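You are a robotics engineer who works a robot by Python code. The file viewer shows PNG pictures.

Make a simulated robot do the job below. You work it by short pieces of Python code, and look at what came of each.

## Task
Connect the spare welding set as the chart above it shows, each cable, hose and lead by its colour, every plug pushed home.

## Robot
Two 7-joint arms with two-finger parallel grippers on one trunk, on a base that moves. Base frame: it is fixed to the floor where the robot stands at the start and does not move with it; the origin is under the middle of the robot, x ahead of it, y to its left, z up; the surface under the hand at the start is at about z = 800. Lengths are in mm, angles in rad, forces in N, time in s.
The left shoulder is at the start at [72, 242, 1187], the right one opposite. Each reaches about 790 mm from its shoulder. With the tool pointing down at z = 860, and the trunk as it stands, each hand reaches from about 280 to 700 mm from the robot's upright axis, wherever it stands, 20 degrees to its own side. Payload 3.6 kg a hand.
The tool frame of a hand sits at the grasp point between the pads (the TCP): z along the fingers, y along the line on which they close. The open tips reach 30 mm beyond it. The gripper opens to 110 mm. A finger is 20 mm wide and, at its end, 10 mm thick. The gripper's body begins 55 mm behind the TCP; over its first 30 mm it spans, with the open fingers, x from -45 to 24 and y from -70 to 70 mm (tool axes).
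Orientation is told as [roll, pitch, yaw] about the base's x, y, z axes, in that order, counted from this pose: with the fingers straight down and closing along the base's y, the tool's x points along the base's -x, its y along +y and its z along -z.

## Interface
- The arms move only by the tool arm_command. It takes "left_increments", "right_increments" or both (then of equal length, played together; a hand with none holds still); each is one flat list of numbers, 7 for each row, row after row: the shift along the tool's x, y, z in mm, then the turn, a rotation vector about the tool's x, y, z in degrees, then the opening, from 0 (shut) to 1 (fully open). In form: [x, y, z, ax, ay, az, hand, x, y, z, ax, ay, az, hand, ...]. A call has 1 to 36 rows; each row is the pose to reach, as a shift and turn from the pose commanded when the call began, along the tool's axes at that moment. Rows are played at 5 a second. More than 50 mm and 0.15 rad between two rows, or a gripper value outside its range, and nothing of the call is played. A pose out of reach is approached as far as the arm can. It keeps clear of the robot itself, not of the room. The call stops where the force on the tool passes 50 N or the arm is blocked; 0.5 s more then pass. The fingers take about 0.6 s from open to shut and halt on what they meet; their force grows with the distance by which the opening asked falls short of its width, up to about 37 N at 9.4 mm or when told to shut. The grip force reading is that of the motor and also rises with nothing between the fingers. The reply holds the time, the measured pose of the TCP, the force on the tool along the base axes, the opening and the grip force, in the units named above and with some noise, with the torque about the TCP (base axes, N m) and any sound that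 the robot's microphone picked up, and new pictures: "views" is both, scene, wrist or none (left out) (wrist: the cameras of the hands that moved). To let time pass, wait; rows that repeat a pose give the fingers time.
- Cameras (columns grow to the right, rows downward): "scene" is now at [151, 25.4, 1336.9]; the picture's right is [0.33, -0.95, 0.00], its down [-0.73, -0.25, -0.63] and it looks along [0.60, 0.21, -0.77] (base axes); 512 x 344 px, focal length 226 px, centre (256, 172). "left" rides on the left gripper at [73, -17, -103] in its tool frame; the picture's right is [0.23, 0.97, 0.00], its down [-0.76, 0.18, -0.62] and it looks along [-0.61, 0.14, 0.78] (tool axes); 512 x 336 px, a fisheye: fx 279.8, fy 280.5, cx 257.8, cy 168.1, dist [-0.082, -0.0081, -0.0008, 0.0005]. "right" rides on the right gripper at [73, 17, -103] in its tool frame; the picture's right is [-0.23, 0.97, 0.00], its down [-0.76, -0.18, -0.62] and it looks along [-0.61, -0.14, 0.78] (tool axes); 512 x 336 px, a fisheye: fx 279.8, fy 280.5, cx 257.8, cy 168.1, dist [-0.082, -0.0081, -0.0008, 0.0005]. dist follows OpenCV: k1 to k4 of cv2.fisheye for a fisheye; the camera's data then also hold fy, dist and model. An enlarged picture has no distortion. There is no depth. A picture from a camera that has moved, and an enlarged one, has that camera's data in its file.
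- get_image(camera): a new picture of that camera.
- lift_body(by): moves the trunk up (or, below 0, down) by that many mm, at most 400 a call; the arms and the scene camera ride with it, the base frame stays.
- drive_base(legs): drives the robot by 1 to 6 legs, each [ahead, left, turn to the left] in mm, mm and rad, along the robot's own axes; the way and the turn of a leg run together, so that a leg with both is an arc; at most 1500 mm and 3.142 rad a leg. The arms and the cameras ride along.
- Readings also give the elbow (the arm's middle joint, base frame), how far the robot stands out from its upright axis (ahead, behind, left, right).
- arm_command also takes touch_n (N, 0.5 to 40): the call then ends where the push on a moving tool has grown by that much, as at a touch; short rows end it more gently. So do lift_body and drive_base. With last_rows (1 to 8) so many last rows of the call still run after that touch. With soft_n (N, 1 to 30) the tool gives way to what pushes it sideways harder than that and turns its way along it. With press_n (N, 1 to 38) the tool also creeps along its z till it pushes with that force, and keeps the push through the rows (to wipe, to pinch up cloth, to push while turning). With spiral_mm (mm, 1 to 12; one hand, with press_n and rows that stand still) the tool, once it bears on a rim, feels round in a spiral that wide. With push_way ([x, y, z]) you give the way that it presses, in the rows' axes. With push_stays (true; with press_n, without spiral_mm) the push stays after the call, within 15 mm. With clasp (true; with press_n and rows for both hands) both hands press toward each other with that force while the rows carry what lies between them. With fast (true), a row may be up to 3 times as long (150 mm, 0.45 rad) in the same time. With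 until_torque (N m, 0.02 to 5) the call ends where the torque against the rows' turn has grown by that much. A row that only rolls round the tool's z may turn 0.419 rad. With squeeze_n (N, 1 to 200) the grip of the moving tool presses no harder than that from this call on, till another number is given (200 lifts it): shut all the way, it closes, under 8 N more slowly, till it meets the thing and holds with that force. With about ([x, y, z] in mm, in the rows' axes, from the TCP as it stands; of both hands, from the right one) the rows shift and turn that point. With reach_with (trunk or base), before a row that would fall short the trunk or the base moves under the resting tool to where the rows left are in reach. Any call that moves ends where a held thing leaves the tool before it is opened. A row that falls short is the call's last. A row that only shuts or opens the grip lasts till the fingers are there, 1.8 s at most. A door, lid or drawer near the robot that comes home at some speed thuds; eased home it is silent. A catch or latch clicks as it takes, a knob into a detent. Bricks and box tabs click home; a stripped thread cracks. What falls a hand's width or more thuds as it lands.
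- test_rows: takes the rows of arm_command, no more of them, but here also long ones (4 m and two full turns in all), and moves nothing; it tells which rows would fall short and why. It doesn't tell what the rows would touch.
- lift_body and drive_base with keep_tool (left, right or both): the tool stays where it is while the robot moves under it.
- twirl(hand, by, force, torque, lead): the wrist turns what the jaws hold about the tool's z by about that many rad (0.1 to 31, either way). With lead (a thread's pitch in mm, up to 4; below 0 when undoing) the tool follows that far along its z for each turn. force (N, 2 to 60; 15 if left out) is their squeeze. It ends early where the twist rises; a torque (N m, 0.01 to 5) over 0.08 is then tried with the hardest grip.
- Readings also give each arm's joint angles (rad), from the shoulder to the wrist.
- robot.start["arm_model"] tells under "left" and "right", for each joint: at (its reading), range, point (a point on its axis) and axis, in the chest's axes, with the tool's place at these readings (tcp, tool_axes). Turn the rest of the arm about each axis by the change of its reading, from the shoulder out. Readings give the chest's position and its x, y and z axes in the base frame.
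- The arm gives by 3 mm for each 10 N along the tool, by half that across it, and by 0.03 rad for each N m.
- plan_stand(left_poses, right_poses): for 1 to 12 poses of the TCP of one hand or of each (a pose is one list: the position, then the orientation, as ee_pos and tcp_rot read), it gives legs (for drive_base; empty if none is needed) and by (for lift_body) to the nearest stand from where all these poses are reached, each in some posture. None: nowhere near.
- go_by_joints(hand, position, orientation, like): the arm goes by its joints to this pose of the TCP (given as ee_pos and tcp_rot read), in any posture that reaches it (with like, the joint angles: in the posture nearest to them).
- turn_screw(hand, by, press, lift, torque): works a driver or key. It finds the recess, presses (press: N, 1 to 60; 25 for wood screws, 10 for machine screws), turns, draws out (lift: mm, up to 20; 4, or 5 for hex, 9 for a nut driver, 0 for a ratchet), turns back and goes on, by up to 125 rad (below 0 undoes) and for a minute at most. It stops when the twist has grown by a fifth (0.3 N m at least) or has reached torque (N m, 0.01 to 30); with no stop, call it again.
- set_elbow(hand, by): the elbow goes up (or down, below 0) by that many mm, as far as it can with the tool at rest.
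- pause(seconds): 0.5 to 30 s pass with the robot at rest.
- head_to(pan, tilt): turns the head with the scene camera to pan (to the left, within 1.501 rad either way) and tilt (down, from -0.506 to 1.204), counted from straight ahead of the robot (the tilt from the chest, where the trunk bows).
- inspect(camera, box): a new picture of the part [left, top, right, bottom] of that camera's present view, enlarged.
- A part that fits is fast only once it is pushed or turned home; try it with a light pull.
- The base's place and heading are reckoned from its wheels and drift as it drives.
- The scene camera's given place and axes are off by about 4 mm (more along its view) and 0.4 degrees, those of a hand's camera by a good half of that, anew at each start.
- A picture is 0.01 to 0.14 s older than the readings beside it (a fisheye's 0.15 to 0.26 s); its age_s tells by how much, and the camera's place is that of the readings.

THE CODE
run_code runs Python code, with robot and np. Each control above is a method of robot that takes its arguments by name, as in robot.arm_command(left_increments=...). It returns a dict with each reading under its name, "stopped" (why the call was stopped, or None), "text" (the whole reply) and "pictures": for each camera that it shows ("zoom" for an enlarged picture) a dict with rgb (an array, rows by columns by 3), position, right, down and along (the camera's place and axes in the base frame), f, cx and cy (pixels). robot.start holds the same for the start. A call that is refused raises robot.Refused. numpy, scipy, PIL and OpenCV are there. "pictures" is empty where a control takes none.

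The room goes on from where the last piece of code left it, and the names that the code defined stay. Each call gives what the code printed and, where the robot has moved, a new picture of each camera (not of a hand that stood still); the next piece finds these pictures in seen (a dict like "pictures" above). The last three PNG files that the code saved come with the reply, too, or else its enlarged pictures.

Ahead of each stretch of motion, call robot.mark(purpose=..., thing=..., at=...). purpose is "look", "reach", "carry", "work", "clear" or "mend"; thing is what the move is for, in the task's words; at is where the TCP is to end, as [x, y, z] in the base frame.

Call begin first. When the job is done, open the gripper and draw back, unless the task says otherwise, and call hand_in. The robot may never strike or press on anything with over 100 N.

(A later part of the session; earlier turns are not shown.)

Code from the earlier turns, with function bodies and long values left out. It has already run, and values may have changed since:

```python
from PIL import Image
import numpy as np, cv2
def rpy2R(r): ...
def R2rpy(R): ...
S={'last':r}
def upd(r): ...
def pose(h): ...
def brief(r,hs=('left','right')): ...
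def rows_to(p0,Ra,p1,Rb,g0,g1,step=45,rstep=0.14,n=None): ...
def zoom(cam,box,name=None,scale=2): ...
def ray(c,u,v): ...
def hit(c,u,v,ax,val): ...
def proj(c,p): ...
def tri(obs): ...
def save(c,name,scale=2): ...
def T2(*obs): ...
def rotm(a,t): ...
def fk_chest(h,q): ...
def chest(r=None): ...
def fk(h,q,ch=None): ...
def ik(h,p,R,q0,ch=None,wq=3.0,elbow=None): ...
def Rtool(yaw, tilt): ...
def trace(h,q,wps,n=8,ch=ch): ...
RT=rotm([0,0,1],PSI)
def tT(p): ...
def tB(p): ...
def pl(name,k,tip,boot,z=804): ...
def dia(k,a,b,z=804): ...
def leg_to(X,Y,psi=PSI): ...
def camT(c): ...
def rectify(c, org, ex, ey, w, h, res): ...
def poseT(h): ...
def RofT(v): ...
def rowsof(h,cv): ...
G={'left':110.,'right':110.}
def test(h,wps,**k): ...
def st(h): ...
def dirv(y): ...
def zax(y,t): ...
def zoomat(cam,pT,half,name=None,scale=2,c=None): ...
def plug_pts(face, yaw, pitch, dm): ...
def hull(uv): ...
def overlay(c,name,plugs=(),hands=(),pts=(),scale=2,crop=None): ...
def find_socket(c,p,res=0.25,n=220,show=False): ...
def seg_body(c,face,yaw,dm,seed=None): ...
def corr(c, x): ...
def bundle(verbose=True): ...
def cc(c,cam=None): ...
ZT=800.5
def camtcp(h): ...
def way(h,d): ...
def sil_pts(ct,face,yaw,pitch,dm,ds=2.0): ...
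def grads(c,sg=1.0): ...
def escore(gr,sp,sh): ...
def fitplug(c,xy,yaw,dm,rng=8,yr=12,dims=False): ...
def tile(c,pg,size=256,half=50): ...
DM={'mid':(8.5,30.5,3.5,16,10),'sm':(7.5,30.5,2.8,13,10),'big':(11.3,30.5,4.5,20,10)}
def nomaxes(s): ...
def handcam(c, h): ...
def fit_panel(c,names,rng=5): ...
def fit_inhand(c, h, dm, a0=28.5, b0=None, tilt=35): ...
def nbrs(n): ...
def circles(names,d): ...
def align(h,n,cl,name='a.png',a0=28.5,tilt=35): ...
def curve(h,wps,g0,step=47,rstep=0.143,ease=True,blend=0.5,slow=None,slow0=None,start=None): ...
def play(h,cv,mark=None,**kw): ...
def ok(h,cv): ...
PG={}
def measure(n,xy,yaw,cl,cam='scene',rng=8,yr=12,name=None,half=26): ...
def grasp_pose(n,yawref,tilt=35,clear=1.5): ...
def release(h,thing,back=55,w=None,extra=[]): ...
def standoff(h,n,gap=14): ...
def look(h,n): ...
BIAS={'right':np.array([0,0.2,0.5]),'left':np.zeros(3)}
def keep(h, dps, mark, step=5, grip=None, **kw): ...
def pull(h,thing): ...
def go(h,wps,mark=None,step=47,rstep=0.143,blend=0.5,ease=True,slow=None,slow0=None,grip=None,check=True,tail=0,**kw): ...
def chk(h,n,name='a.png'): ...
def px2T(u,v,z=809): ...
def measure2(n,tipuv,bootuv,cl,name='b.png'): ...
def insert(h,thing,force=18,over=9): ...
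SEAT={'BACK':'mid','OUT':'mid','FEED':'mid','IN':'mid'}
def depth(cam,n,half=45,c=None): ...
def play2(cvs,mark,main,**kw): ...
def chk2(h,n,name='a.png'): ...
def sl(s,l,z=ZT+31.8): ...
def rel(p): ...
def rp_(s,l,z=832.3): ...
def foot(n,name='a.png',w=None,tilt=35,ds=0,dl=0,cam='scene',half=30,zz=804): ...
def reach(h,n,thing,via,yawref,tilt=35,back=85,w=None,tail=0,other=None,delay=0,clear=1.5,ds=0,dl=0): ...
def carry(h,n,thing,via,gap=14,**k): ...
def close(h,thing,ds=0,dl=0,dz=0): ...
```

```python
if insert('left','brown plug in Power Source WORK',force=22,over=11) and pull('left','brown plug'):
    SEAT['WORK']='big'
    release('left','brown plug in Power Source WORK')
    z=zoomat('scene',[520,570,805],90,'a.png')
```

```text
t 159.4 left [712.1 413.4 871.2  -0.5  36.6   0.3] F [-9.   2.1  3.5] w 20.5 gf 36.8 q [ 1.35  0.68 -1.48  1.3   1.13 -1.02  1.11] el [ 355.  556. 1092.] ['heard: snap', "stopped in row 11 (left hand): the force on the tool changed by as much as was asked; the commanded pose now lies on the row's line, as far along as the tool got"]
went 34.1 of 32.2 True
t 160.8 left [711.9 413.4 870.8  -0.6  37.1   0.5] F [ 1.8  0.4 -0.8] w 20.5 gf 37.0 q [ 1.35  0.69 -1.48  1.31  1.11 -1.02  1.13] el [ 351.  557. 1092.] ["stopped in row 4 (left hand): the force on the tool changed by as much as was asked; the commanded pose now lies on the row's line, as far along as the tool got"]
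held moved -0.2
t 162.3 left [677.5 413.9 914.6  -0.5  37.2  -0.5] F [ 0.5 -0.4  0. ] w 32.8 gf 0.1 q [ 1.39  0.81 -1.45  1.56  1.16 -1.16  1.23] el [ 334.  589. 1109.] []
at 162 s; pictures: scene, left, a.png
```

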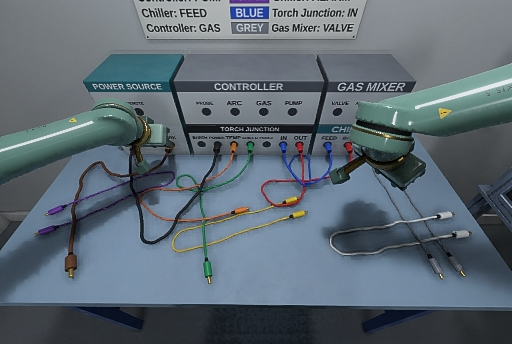

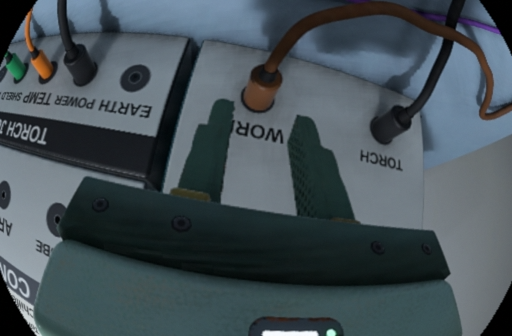

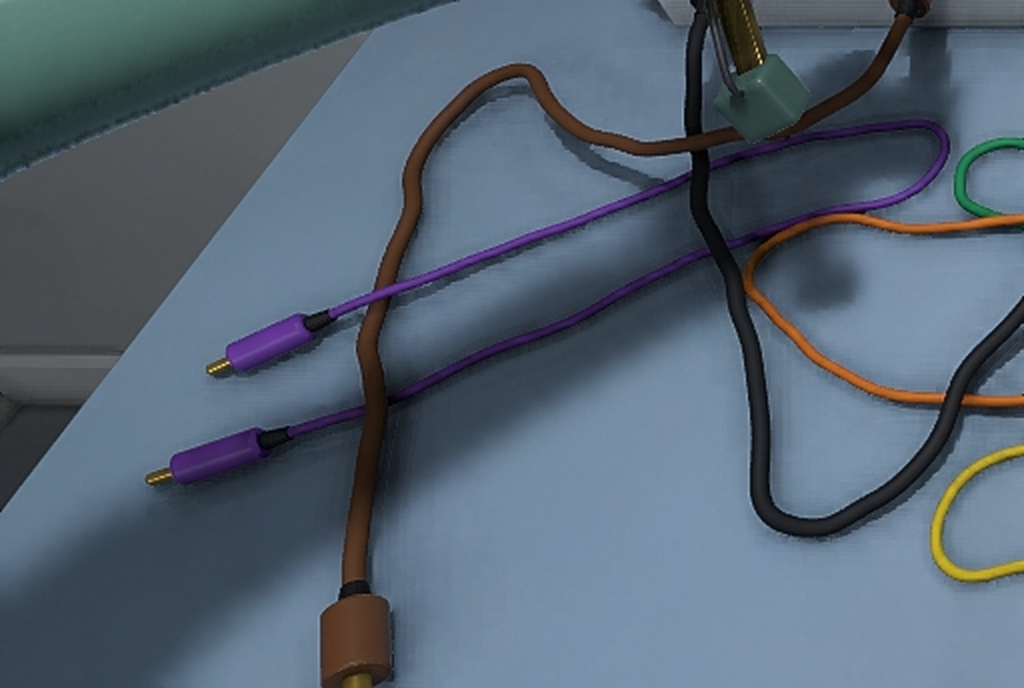

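```python
cz=cc(z)
def from_zoom(n,cz,tip,boot,cl,sc=2):
    a=tT(hit(cz,tip[0]/sc,tip[1]/sc,2,ZT+DM[cl][0]));b=tT(hit(cz,boot[0]/sc,boot[1]/sc,2,ZT+DM[cl][0]));y=np.degrees(np.arctan2(*(a-b)[1::-1]))
    return measure(n,a-dirv(y)*DM[cl][3],y,cl,rng=5,yr=8)
ts=[from_zoom('puF',cz,(208,371),(331,315),'sm'),from_zoom('puN',cz,(147,481),(289,433),'sm'),measure2('brL',(72,278),(71,252),'big',None)]
Image.fromarray(np.hstack(ts)).save('a.png')
def chT():
    c,C=chest();return tT(c),RT.T@C
ql=S['last']['left_joint angles'];v=poseT('left')
for n in('puN','puF'):
  for yr_ in(120,-240):
    gp,y,w=grasp_pose(n,yr_);print(n,gp,y)
    trace('left',ql,[(v[:3],v[3],v[4]),(gp+[0,0,100],y,35),(gp,y,35)],ch=chT(),n=10)
    cv=curve('left',[[*(gp-zax(y,35)*85),y,35,30],[*gp,y,35,30]],G['left']);print(len(cv),robot.test_rows(left_increments=rowsof('left',cv))['text'])
```

```text
puF [513.7 695.5 808. ] yaw 127.0 sc 2.89
puN [457.2 686.1 808. ] yaw 114.8 sc 2.88
brL [366.8 556.3 811.5] yaw -150.6 sc 2.77
brL [366.8 556.4 811.5] yaw -150.5 sc 2.67
puN [469.578 659.284 832.31 ] 114.79013800568681
left [469.578 659.284 932.31 ] 114.79013800568681 err 14.9 [ 2.18  1.   -2.57  1.58  2.02 -1.74  3.  ] elbow [ 283.  635. 1242.]
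left [469.578 659.284 832.31 ] 114.79013800568681 err 14.3 [ 1.89  0.88 -2.57  1.43  1.89 -1.46  3.  ] elbow [ 321.  612. 1195.]
17 every row is in reach
puN [469.578 659.284 832.31 ] -245.2098619943132
left [469.578 659.284 932.31 ] -245.2098619943132 err 0.0 [ 1.    1.11 -0.91  1.63  2.03 -2.75 -2.78] elbow [ 240.  651. 1092.]
left [469.578 659.284 832.31 ] -245.2098619943132 err 10.3 [ 0.72  0.92 -0.7   1.48  1.57 -2.52 -3.  ] elbow [ 237.  619. 1024.]
32 left hand would fall short: row 32 (row 32: joint 7 at its end (1 is at the shoulder); short by 18.0 mm and 0.0 rad; another posture of the arm reaches the last pose; with reach_with the robot looks for a place from which the rows are in reach)
puF [531.446 671.96  832.31 ] 126.96101244967876
left [531.446 671.96  932.31 ] 126.96101244967876 err 0.0 [ 2.01  0.76 -2.56  1.14  2.27 -1.75  3.  ] elbow [ 344.  584. 1229.]
left [531.446 671.96  832.31 ] 126.96101244967876 err 0.0 [ 1.72  0.67 -2.5   0.92  2.22 -1.55  2.91] elbow [ 365.  561. 1159.]
18 every row is in reach
puF [531.446 671.96  832.31 ] -233.03898755032122
left [531.446 671.96  932.31 ] -233.03898755032122 err 21.3 [ 1.44  0.93 -1.41  1.14  1.97 -2.43 -2.97] elbow [ 312.  614. 1129.]
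left [531.446 671.96  832.31 ] -233.03898755032122 err 20.7 [ 1.04  0.79 -0.96  1.05  1.57 -2.38 -3.  ] elbow [ 304.  586. 1048.]
31 left hand would fall short: row 14, 15, 16, 17, 18, 19, 20, 21, 22, 23, 24, 25, 26, 27, 28, 29, 30, 31 (row 14: the arm is stretched; short by 6.0 mm and 0.105 rad; another posture of the arm reaches the last pose; with reach_with the robot looks for a place from which the rows are in reach)
at 162 s; pictures: scene, a.png
```

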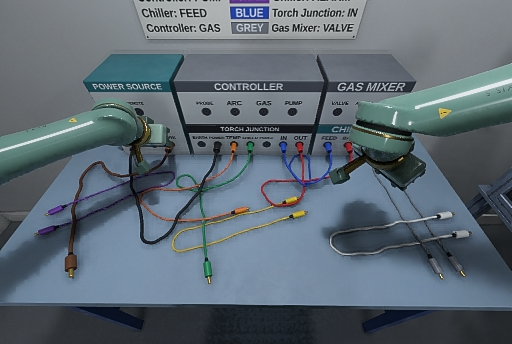

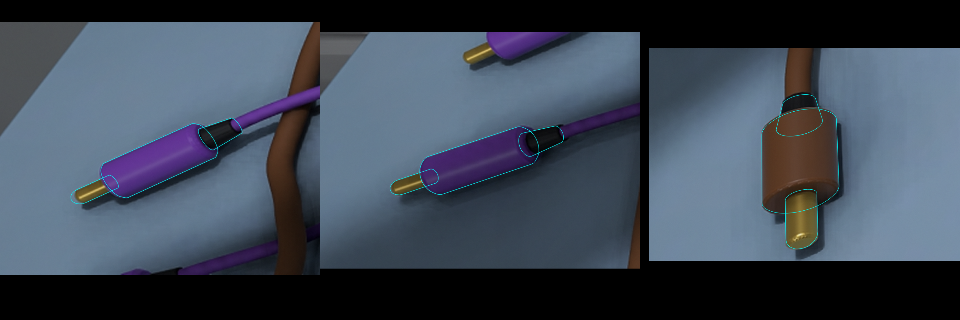

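```python
reach('left','puF','purple lead, first plug',[[610,520,965,60,35,30]],127,tail=1)
a=chk('left','puF',None);Image.fromarray(a).save('a.png')
```

```text
t 166.7 left [530.1 670.6 833.3 127.   35.   -0.1] F [ 0.7 -0.1 -0.4] w 30.5 gf 0.0 q [ 1.64  0.74 -2.27  0.94  2.08 -1.68  2.98] el [ 354.  575. 1148.] []
along 29.7 lat -1.9 below 25.3
at 167 s; pictures: scene, left, a.png
```

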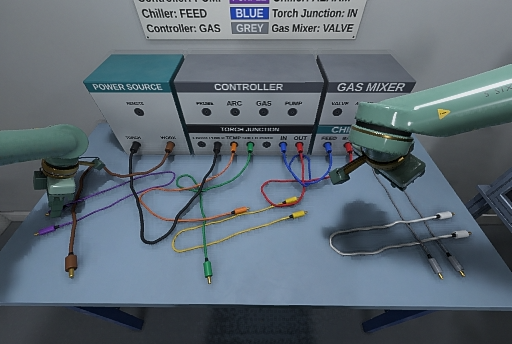

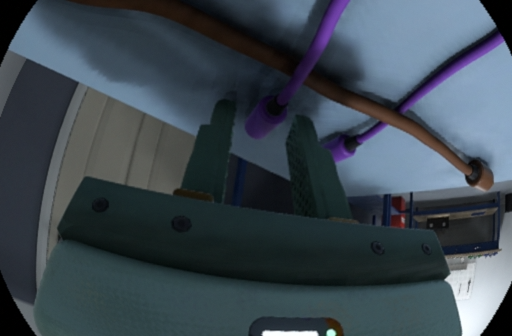

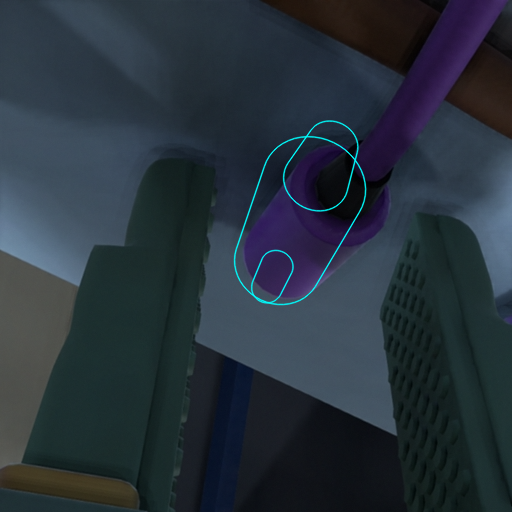

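```python
wps=[[500,680,930,118,32,0],[410,720,1140,60,20,0],[420,420,1110,-20,20,0],[368,140,950,-85,35,0],[362,110,834.0,-85,35,0]]
cv=np.vstack([[*poseT('left'),0],curve('left',wps,0,slow=(70,12),slow0=(40,20))]);print(len(cv))
if len(cv)<=36 and ok('left',cv):
    play('left',cv,('carry','purple lead, untangled and passed toward the right hand'))
```

```text
32
32 rows: left hand would fall short: row 23, 24, 25, 26, 27 (row 23: joint 4 at its end (1 is at the shoulder); short by 24.0 mm and 0.087 rad; another posture of the arm reaches the last pose; with reach_with the robot looks for a place from which the rows are in reach)
at 167 s; pictures: scene
```

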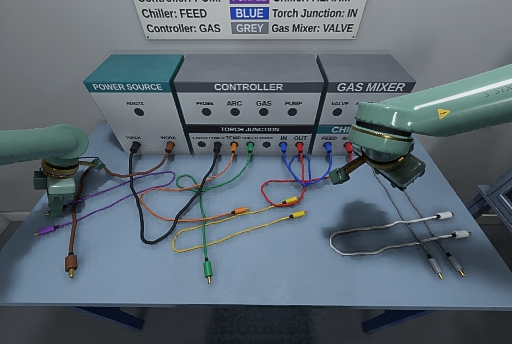

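```python
wps=[[500,680,930,118,32,0],[420,730,1140,60,20,0],[480,440,1080,-20,12,0],[395,150,940,-85,33,0],[368,110,834.0,-85,35,0]]
cv=np.vstack([[*poseT('left'),0],curve('left',wps,0,slow=(70,12),slow0=(40,20))]);print(len(cv))
if len(cv)<=36 and ok('left',cv):
    play('left',cv,('carry','purple lead, untangled and passed toward the right hand'))
```

```text
32
t 173.8 left [369.2 111.3 834.5 -84.7  35.   -0.2] F [ 0.  -0.3  0.9] w 13.2 gf 36.8 q [ 1.32  0.47 -1.84  2.08  1.08 -0.92  0.57] el [ 373.  498. 1061.] []
at 174 s; pictures: scene, left
```

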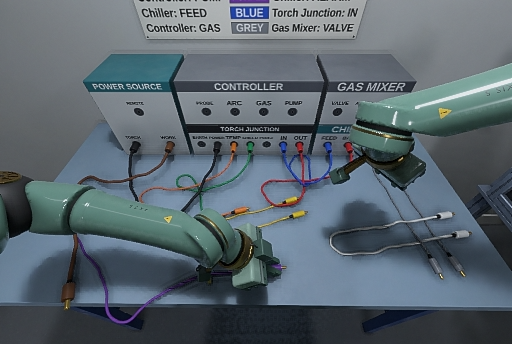

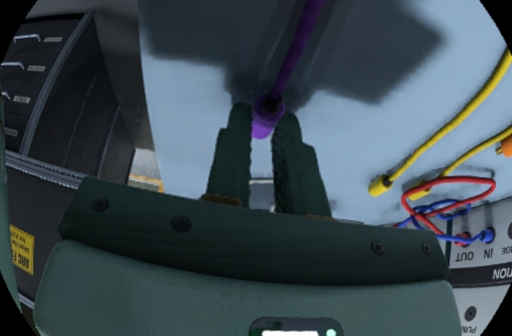

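```python
z=zoom('scene',[20,200,230,341],'a.png');z['cam']='scene';cz=cc(z)
```

```text
at 174 s; pictures: a.png
```

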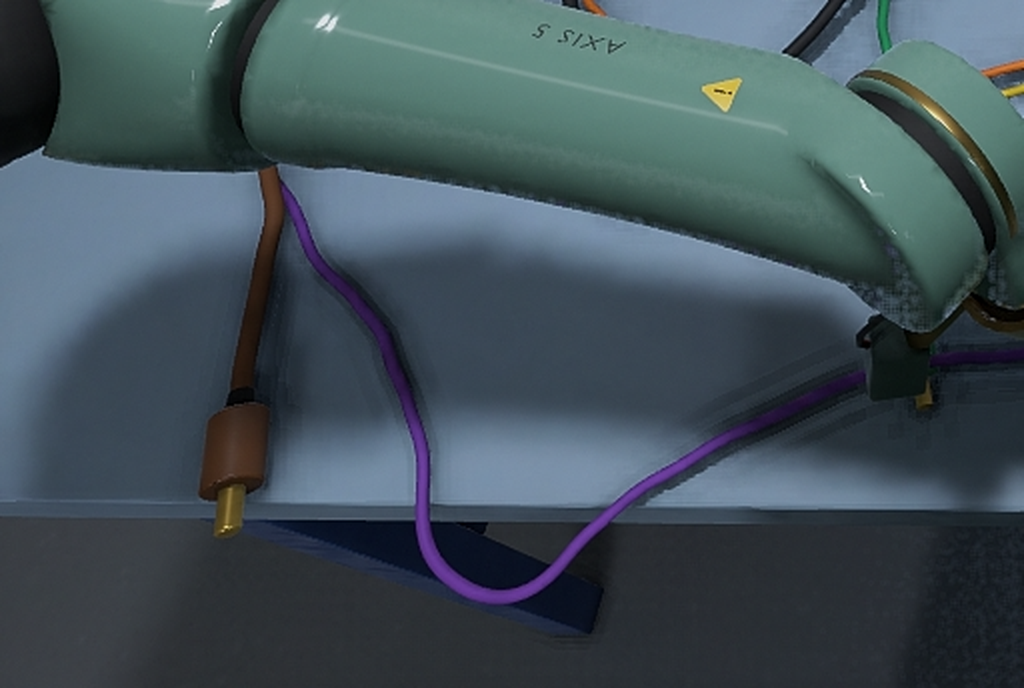

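```python
t=from_zoom('brL',cz,(226,535),(244,392),'big')
release('left','purple lead on the front strip',w=28)
t2=measure('brL',PG['brL'][0],PG['brL'][1],'big')
Image.fromarray(np.hstack([t,t2])).save('a.png')
```

```text
brL [305.5 530.2 811.5] yaw -156.5 sc 1.81
t 175.3 left [366.1 142.1 878.2 -84.7  34.9  -0.2] F [ 0.  -0.5 -0.1] w 28.4 gf 0.0 q [ 1.44  0.59 -1.84  2.23  1.18 -0.94  0.57] el [ 368.  531. 1098.] []
brL [305.  529.8 811.5] yaw -156.5 sc 2.02
at 175 s; pictures: scene, left, a.png
```

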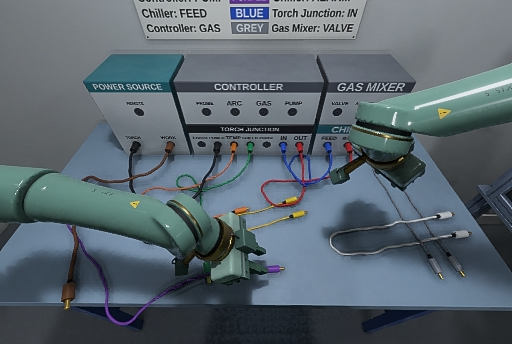

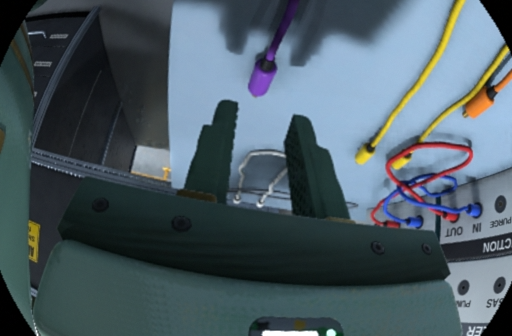

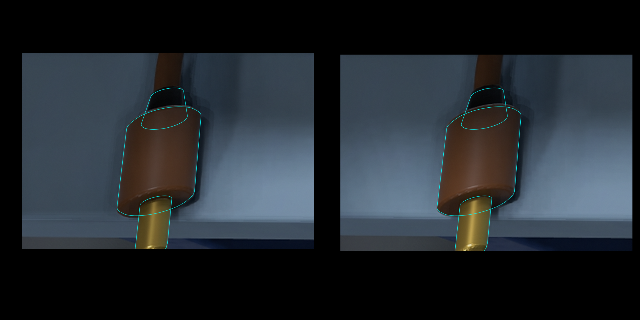

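```python
reach('left','brL','brown cable, second plug',[[400,330,940,-120,35,35]],-156,tail=1)
chk2('left','brL')
z=zoomat('scene',[520,520,805],90,'b.png')
```

```text
t 178.2 left [ 332.   542.3  833.5 -156.6   35.1    0.1] F [ 1.  -0.7  0.4] w 36.3 gf 0.0 q [ 1.47  1.32 -1.92  1.76  2.38 -1.72 -1.87] el [ 210.  676. 1147.] []
along 29.7 lat 0.8 below 22.0
at 178 s; pictures: scene, left, a.png, b.png
```

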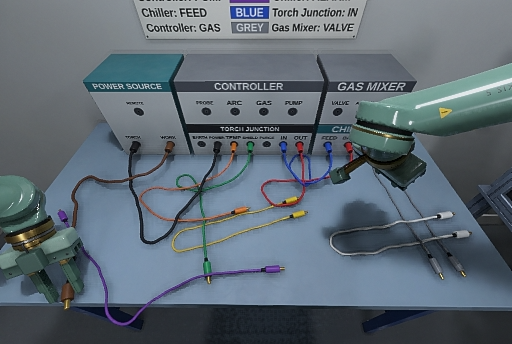

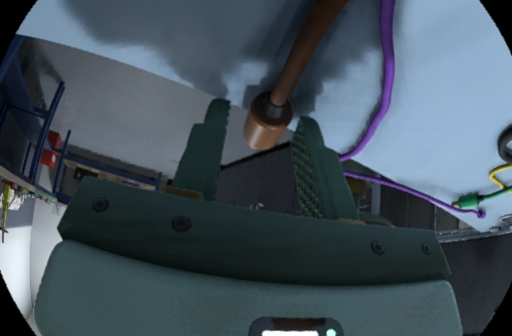

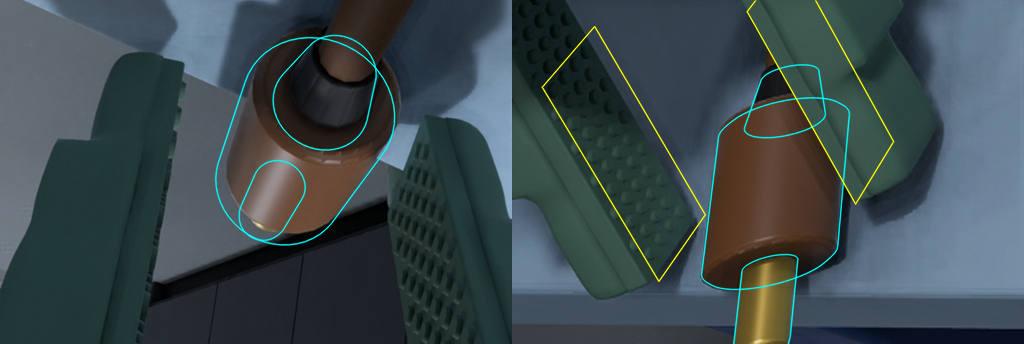

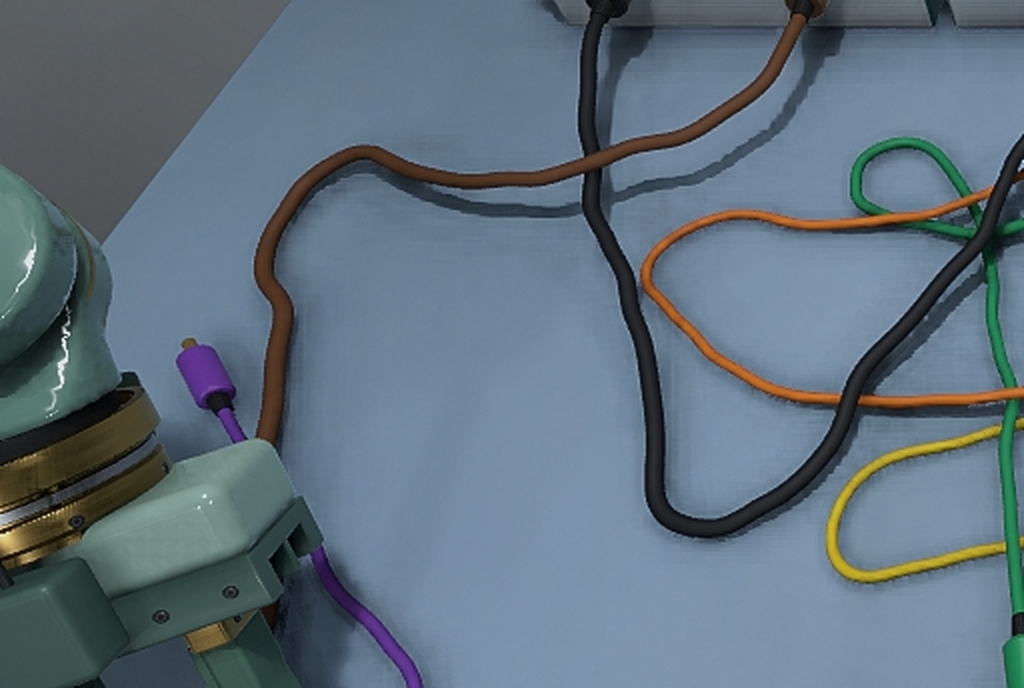

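```python
carry('left','EARTH','brown cable to Torch Junction EARTH',[[365,553,920,-154,35,0],[520,440,1000,-75,35,0],[640,330,935,-3,35,0]]);
```

```text
t 183.8 left [676.9 315.1 870.5  -0.5  35.1   0.3] F [-0.2  0.8  0.3] w 19.9 gf 36.2 q [ 1.65  0.51 -1.99  1.45  1.16 -1.    1.6 ] el [ 393.  507. 1152.] []
panel shift [ 1.9 -1.  -0.4] sc 42.3 | in hand lat,below,pitch [ 0.2 23.8 -0.7] sc 1.6 | plug yaw,pitch -0.3 -0.7 | move [-0.  -0.2  1.9] face gap 35.5
at 184 s; pictures: scene, left, a.png
```

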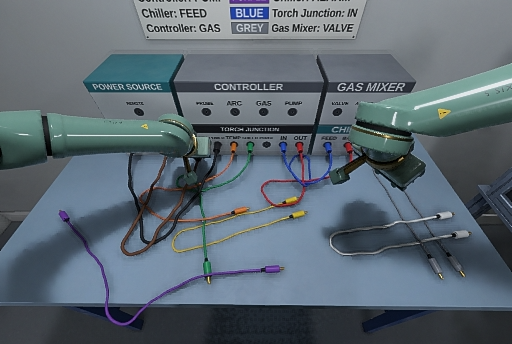

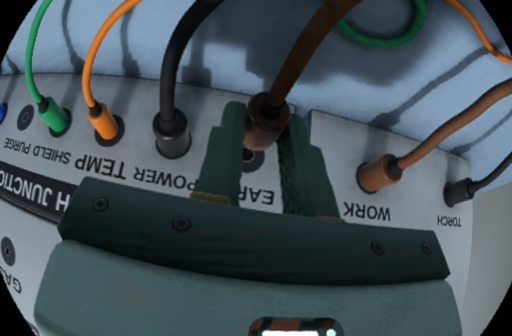

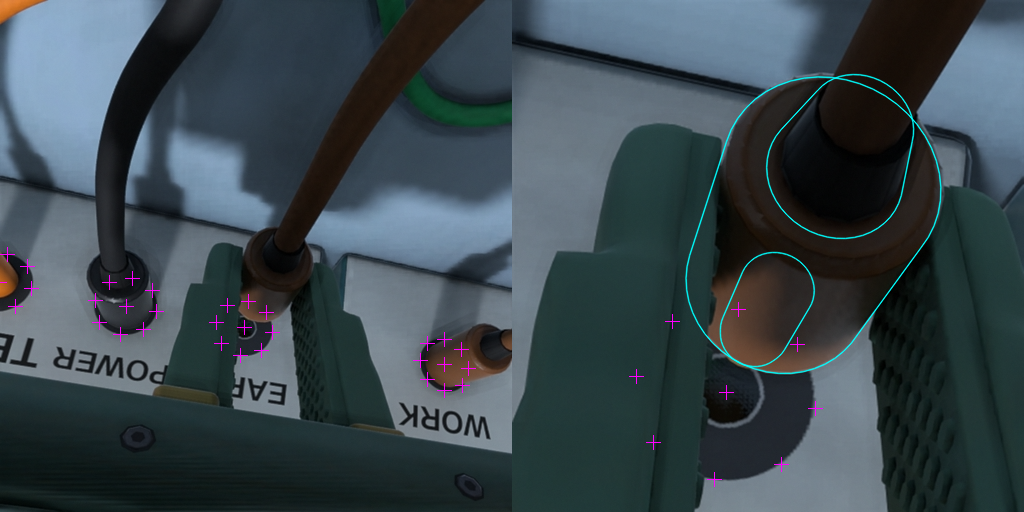

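```python
BIAS['left']=np.array([0,-0.3,0.7])
if insert('left','brown plug in Torch Junction EARTH',force=22,over=11) and pull('left','brown plug'):
    SEAT['EARTH']='big'
    release('left','brown plug in Torch Junction EARTH')
    t=measure2('orN',(250,209),(230,213),'sm',None)
    z=zoomat('scene',[530,160,805],85,'a.png')
    foot('orN','b.png');
```

```text
t 186.6 left [711.9 314.7 873.7  -0.4  34.6   0.4] F [-4.7  2.3  1.5] w 19.9 gf 37.1 q [ 1.64  0.42 -1.97  1.25  1.27 -0.94  1.42] el [ 402.  486. 1148.] ['heard: snap', "stopped in row 11 (left hand): the force on the tool changed by as much as was asked; the commanded pose now lies on the row's line, as far along as the tool got"]
went 35.0 of 33.7 True
t 187.9 left [711.7 314.9 873.4  -0.2  35.2  -0.2] F [ 2.3 -0.8 -0.8] w 19.9 gf 37.3 q [ 1.64  0.44 -1.97  1.26  1.25 -0.93  1.44] el [ 401.  489. 1150.] ["stopped in row 4 (left hand): the force on the tool changed by as much as was asked; the commanded pose now lies on the row's line, as far along as the tool got"]
held moved -0.2
t 189.4 left [680.2 315.4 918.7  -0.5  35.1   0.3] F [-0.1  0.5  0.3] w 32.0 gf 0.1 q [ 1.74  0.54 -1.96  1.51  1.27 -1.08  1.57] el [ 392.  518. 1178.] []
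orN [524.6 169.1 808. ] yaw -72.5 sc 3.22
orN [524.8 169.1 808. ] yaw -72.7 sc 3.15
at 189 s; pictures: scene, left, a.png, b.png
```

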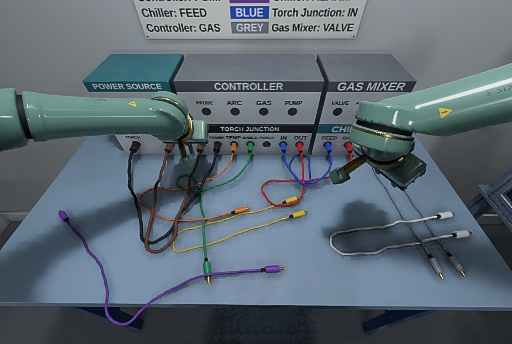

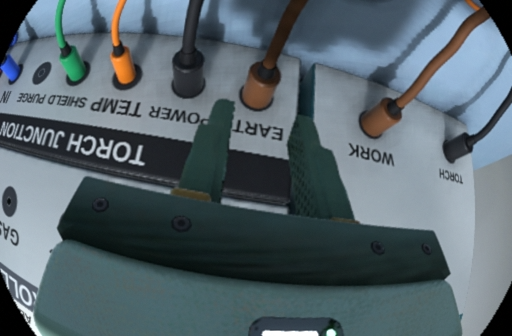

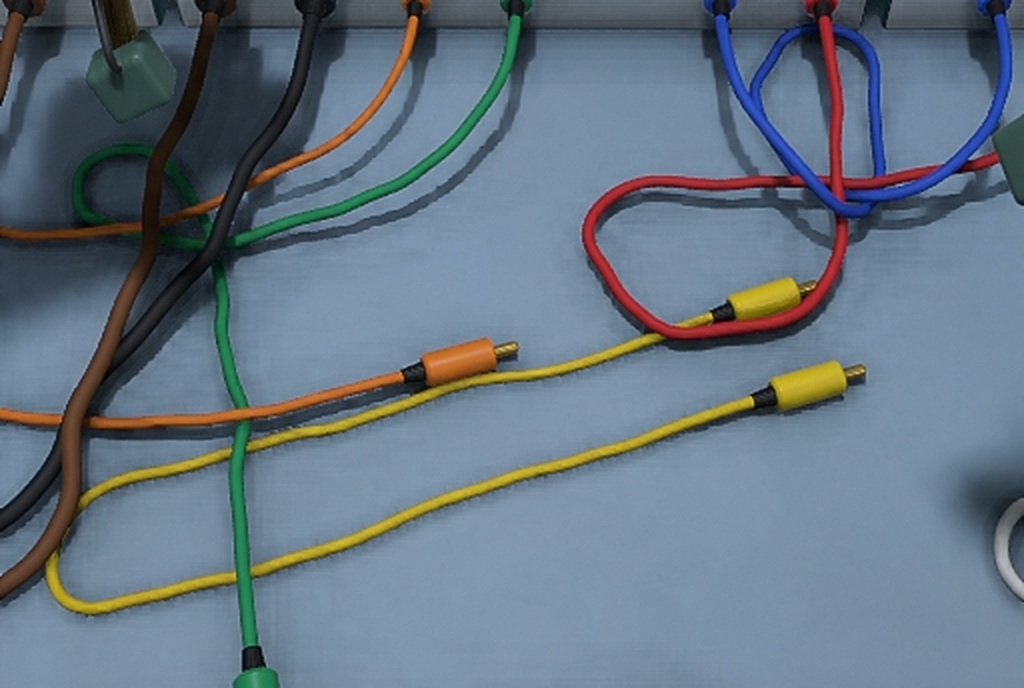

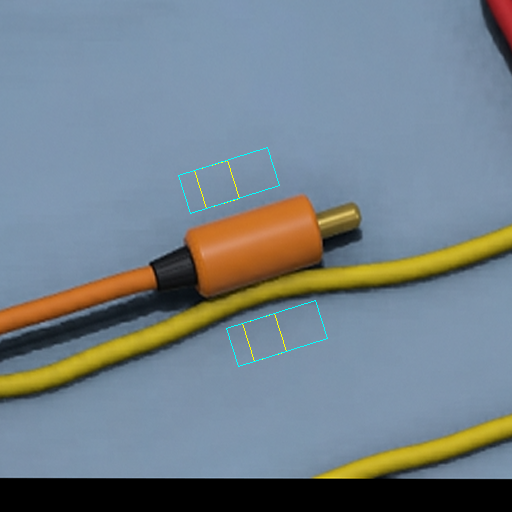

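```python
measure('yeN',(513.4,12.8),-72,'sm')
reach('left','yeN','yellow lead, first plug',[[570,210,960,-45,35,30]],-72,tail=1,other=[[480,-255,985,-84,35,32]])
chk2('left','yeN')
```

```text
yeN [512.4  14.5 808. ] yaw -72.5 sc 3.66
t 192.5 left [501.3  43.6 832.6 -72.5  34.8   0.1] F [0.2 0.4 1.1] w 30.2 gf 0.1 q [ 1.54  0.15 -1.98  1.55  1.31 -0.64  0.54] el [ 415.  404. 1115.] []
t 192.5 right [ 480.  -256.1  984.8  -83.9   34.8   -0.1] F [-0.2  1.1  0.1] w 31.3 gf 0.0 q [ 2.28  0.92 -2.43  2.04 -2.43  1.9  -1.24] el [ 294. -340. 1274.] []
along 31.1 lat 1.9 below 24.6
at 193 s; pictures: scene, right, left, a.png
```

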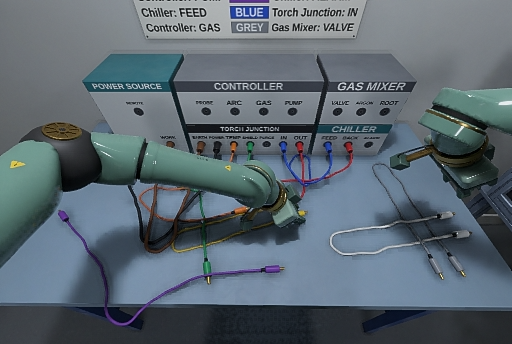

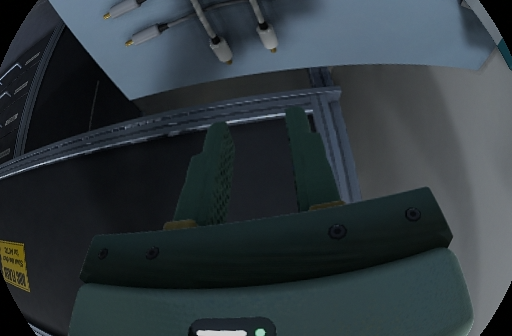

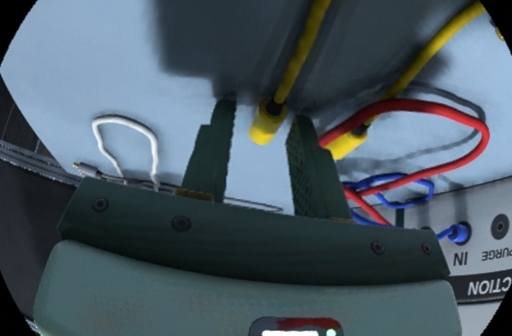

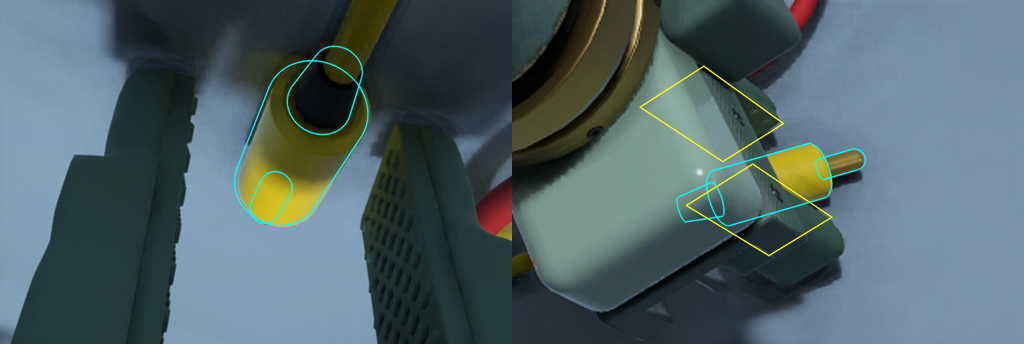

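```python
go('left',[[500,60,1050,-70,35,0],[560,260,1170,-35,35,0],[625,660,1125,0,35,0]],mark=('carry','yellow lead, drawn free toward Power Source REMOTE'),grip=0,slow=(120,20),slow0=(40,20))
z=zoomat('scene',[560,160,805],85,'a.png')
```

```text
t 197.4 left [ 625.3  659.  1122.2    0.2   35.3   -0.3] F [-0.3 -0.  -1. ] w 13.4 gf 36.8 q [ 2.3   1.22 -2.04  1.38  2.01 -1.26  0.49] el [ 230.  666. 1243.] []
at 197 s; pictures: scene, left, a.png
```

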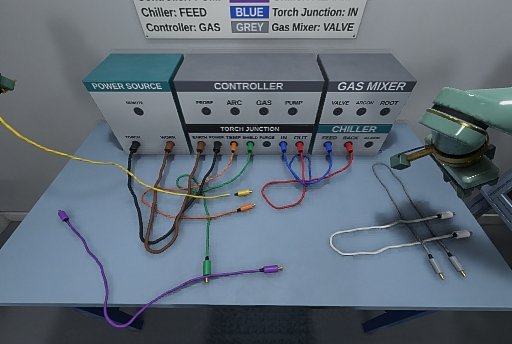

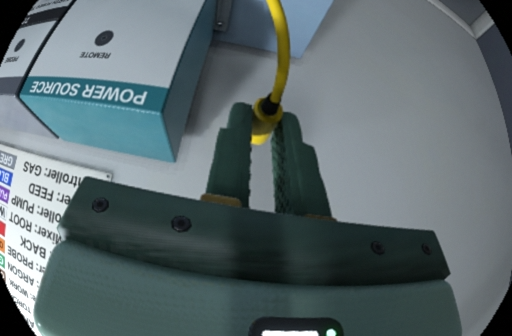

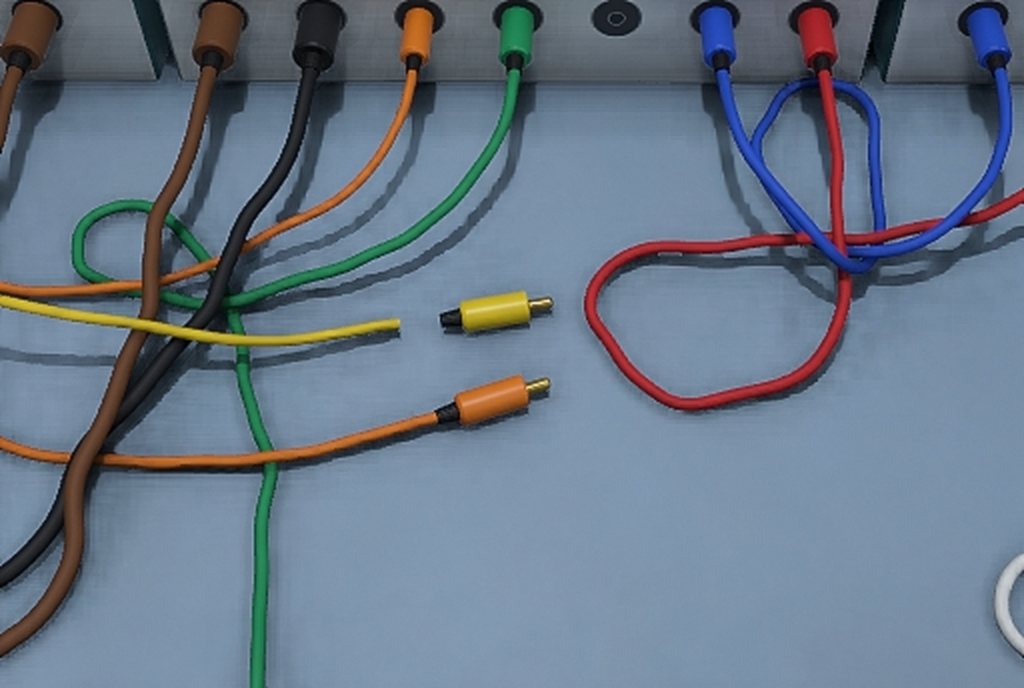

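```python
carry('left','REMOTE','yellow lead to Power Source REMOTE',[[650,490,1010,0,35,0]]);
z=zoomat('scene',[570,200,805],45,'b.png',scale=1)
```

```text
t 200.0 left [683.3 470.9 993.9  -0.6  34.8  -0.1] F [-0.7  0.1  0.5] w 13.4 gf 37.4 q [ 1.99  0.86 -2.09  1.52  1.57 -0.93  1.06] el [ 330.  602. 1229.] []
panel shift [1.2 0.1 0.2] sc 6.7 | in hand lat,below,pitch [-0.  24.2  0.7] sc 2.2 | plug yaw,pitch -0.7 0.6 | move [-0.  -0.4  0.3] face gap 28.5
at 200 s; pictures: scene, left, a.png, b.png
```

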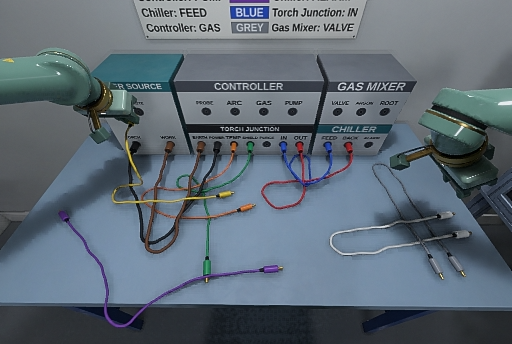

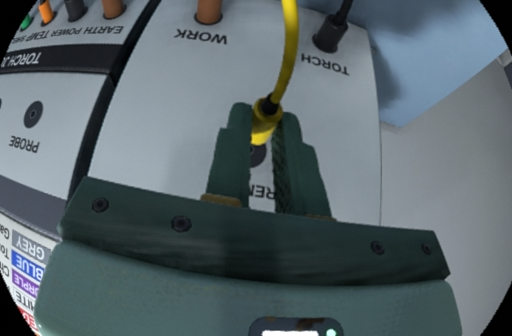

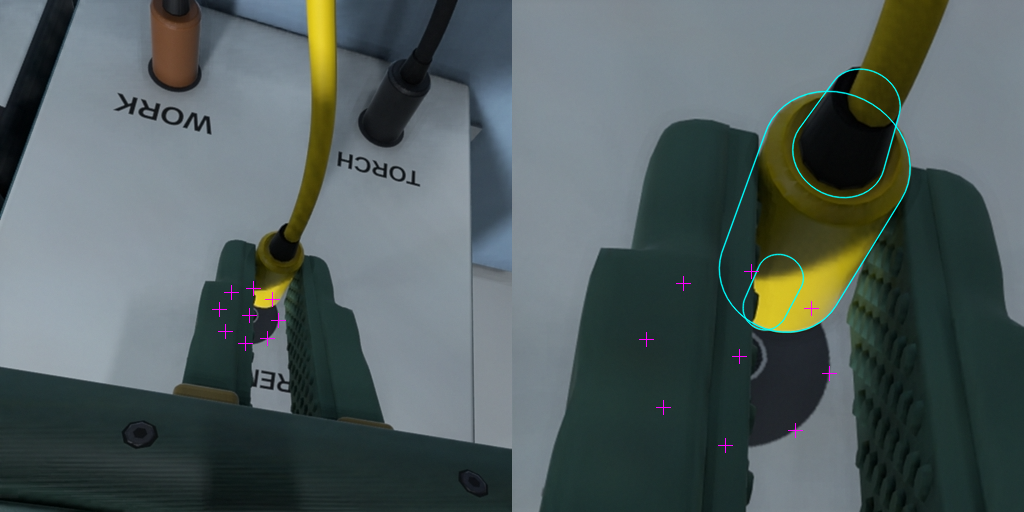

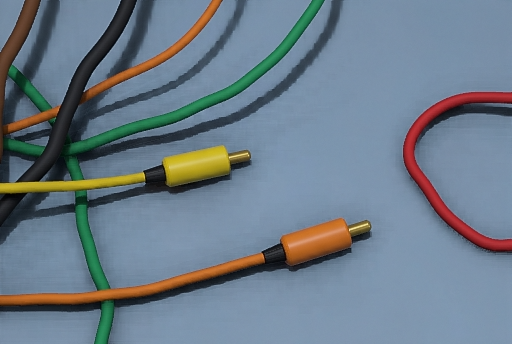

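```python
if insert('left','yellow plug in Power Source REMOTE') and pull('left','yellow plug'):
    SEAT['REMOTE']='sm'
    release('left','yellow plug in Power Source REMOTE')
    t=measure2('yeF',(235,193),(215,196),'sm',None)
    foot('yeF','a.png');
```

```text
t 202.4 left [711.3 469.7 995.4  -0.8  32.3  -0.2] F [-6.1  0.7 -1. ] w 13.4 gf 37.0 q [ 1.96  0.76 -2.07  1.33  1.74 -0.95  0.9 ] el [ 352.  576. 1227.] ['heard: snap', "stopped in row 9 (left hand): the force on the tool changed by as much as was asked; the commanded pose now lies on the row's line, as far along as the tool got"]
went 27.1 of 26.7 True
t 203.6 left [711.2 469.7 995.3  -0.7  32.6   0. ] F [ 2.1 -1.4 -1.1] w 13.4 gf 37.0 q [ 1.97  0.76 -2.08  1.34  1.73 -0.94  0.92] el [ 349.  579. 1227.] ["stopped in row 3 (left hand): the force on the tool changed by as much as was asked; the commanded pose now lies on the row's line, as far along as the tool got"]
held moved -0.1
t 205.1 left [ 683.   470.7 1043.5   -0.3   32.7   -0. ] F [ 0.2 -0.5 -0.5] w 25.4 gf 0.1 q [ 2.09  0.85 -2.07  1.51  1.75 -1.07  1.01] el [ 326.  601. 1250.] []
yeF [581.2 216.4 808. ] yaw -71.9 sc 3.60
yeF [581.  216.7 808. ] yaw -72.5 sc 3.55
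at 205 s; pictures: scene, left, a.png
```

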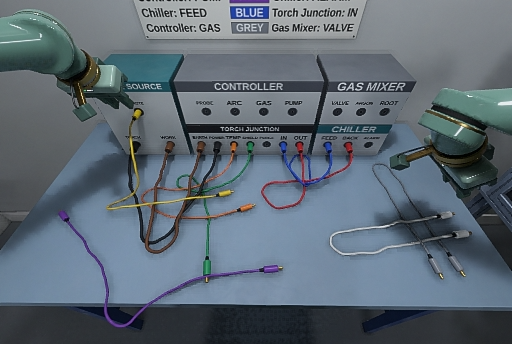

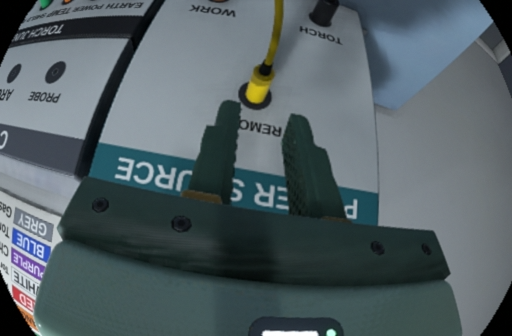

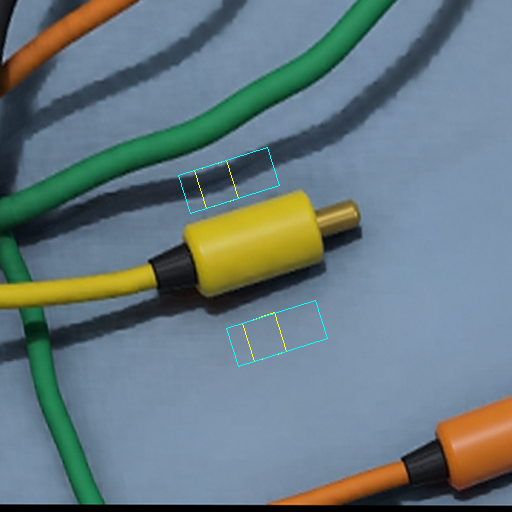

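```python
reach('left','yeF','yellow lead, second plug',[[590,350,1000,-45,35,26]],-72,tail=1,w=26,dl=-1)
chk2('left','yeF')
```

```text
t 208.2 left [569.3 245.1 830.3 -72.7  35.    0.1] F [-0.3 -0.  -0.9] w 25.4 gf 0.0 q [ 1.52  0.64 -1.92  1.55  1.88 -0.62 -0.35] el [ 368.  547. 1119.] []
along 30.6 lat 2.6 below 22.3
at 208 s; pictures: scene, left, a.png
```

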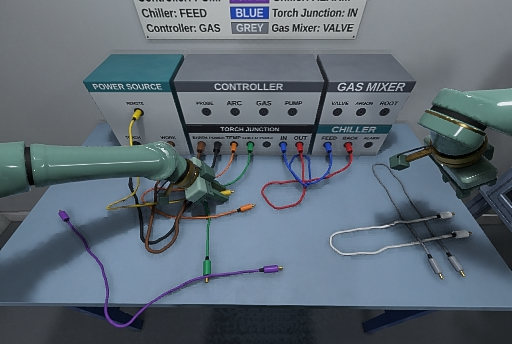

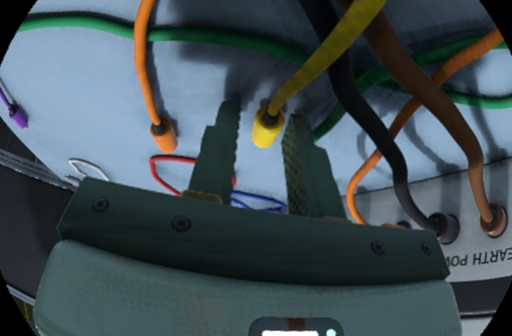

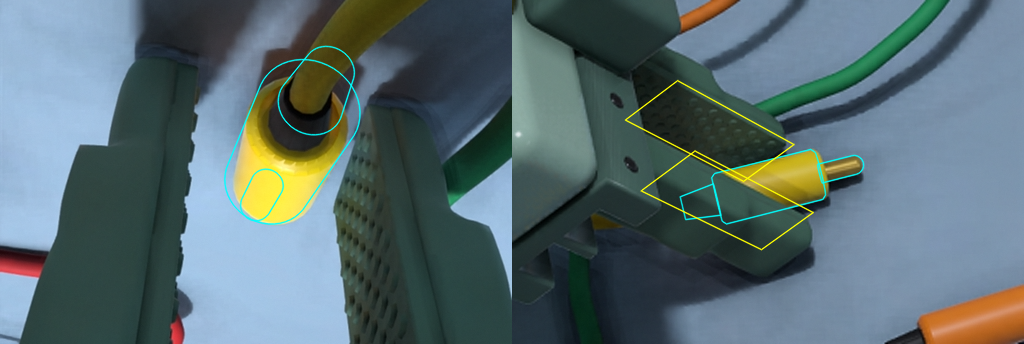

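```python
carry('left','ARC','yellow lead to Controller ARC',[[572,243,920,-70,35,0],[640,205,990,-5,35,0]]);
```

```text
t 211.7 left [682.  198.5 993.9  -0.7  35.1   0.1] F [ 0.1 -0.3 -0.1] w 13.3 gf 37.0 q [ 1.94  0.22 -2.03  1.39  1.56 -1.16  1.66] el [ 413.  426. 1238.] []
panel shift [ 2.1 -0.4 -0.1] sc 49.7 | in hand lat,below,pitch [-0.2 23.4 -7.2] sc 2.0 | plug yaw,pitch -0.6 -7.2 | move [0.  1.3 0.4] face gap 29.0
at 212 s; pictures: scene, left, a.png
```

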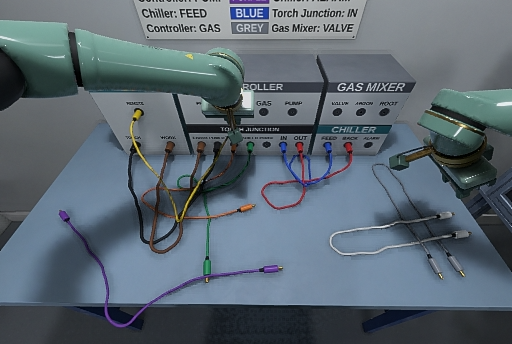

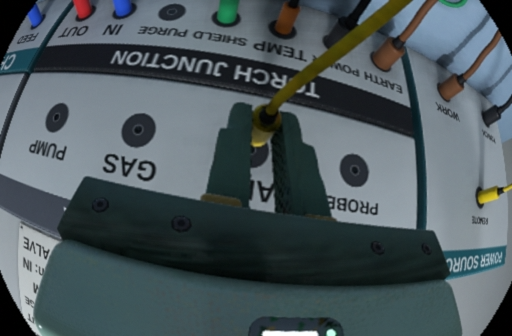

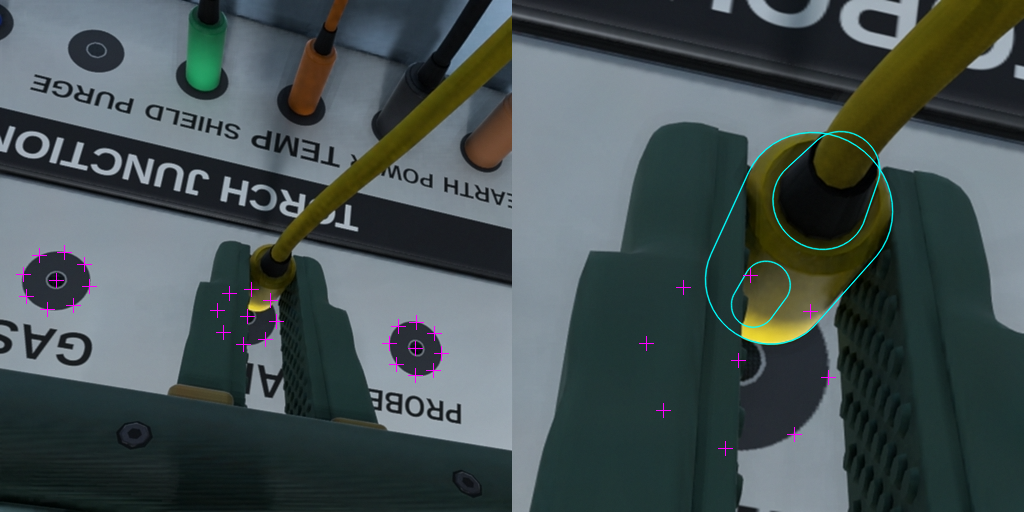

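```python
if insert('left','yellow plug in Controller ARC') and pull('left','yellow plug'):
    SEAT['ARC']='sm'
    release('left','yellow plug in Controller ARC')
    t=measure2('orN',(256,205),(236,211),'sm',None)
    z=zoomat('scene',[560,260,830],85,'a.png')
    foot('orN','b.png');
```

```text
t 214.2 left [703.6 198.6 991.6  -0.7  40.7   0.2] F [-8.2  3.2  2.6] w 13.3 gf 36.8 q [ 1.91  0.2  -2.03  1.33  1.42 -1.11  1.7 ] el [ 417.  421. 1228.] ['heard: snap', "stopped in row 9 (left hand): the force on the tool changed by as much as was asked; the commanded pose now lies on the row's line, as far along as the tool got"]
went 23.9 of 27.2 True
at 214 s; pictures: scene, left
```

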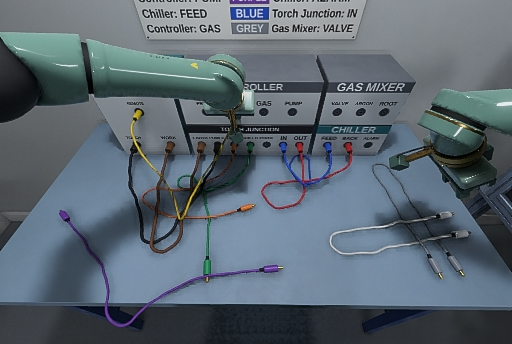

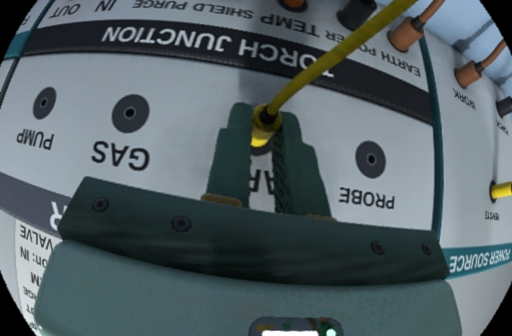

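```python
look('left','ARC')
```

```text
panel shift [ 1.3 -0.5  0.2] sc 46.7 | in hand lat,below,pitch [-0.3 23.1 -3.8] sc 1.7 | plug yaw,pitch -0.5 1.9 | move [ 0.   0.8 -1.7] face gap 4.4
at 214 s; pictures: a.png
```

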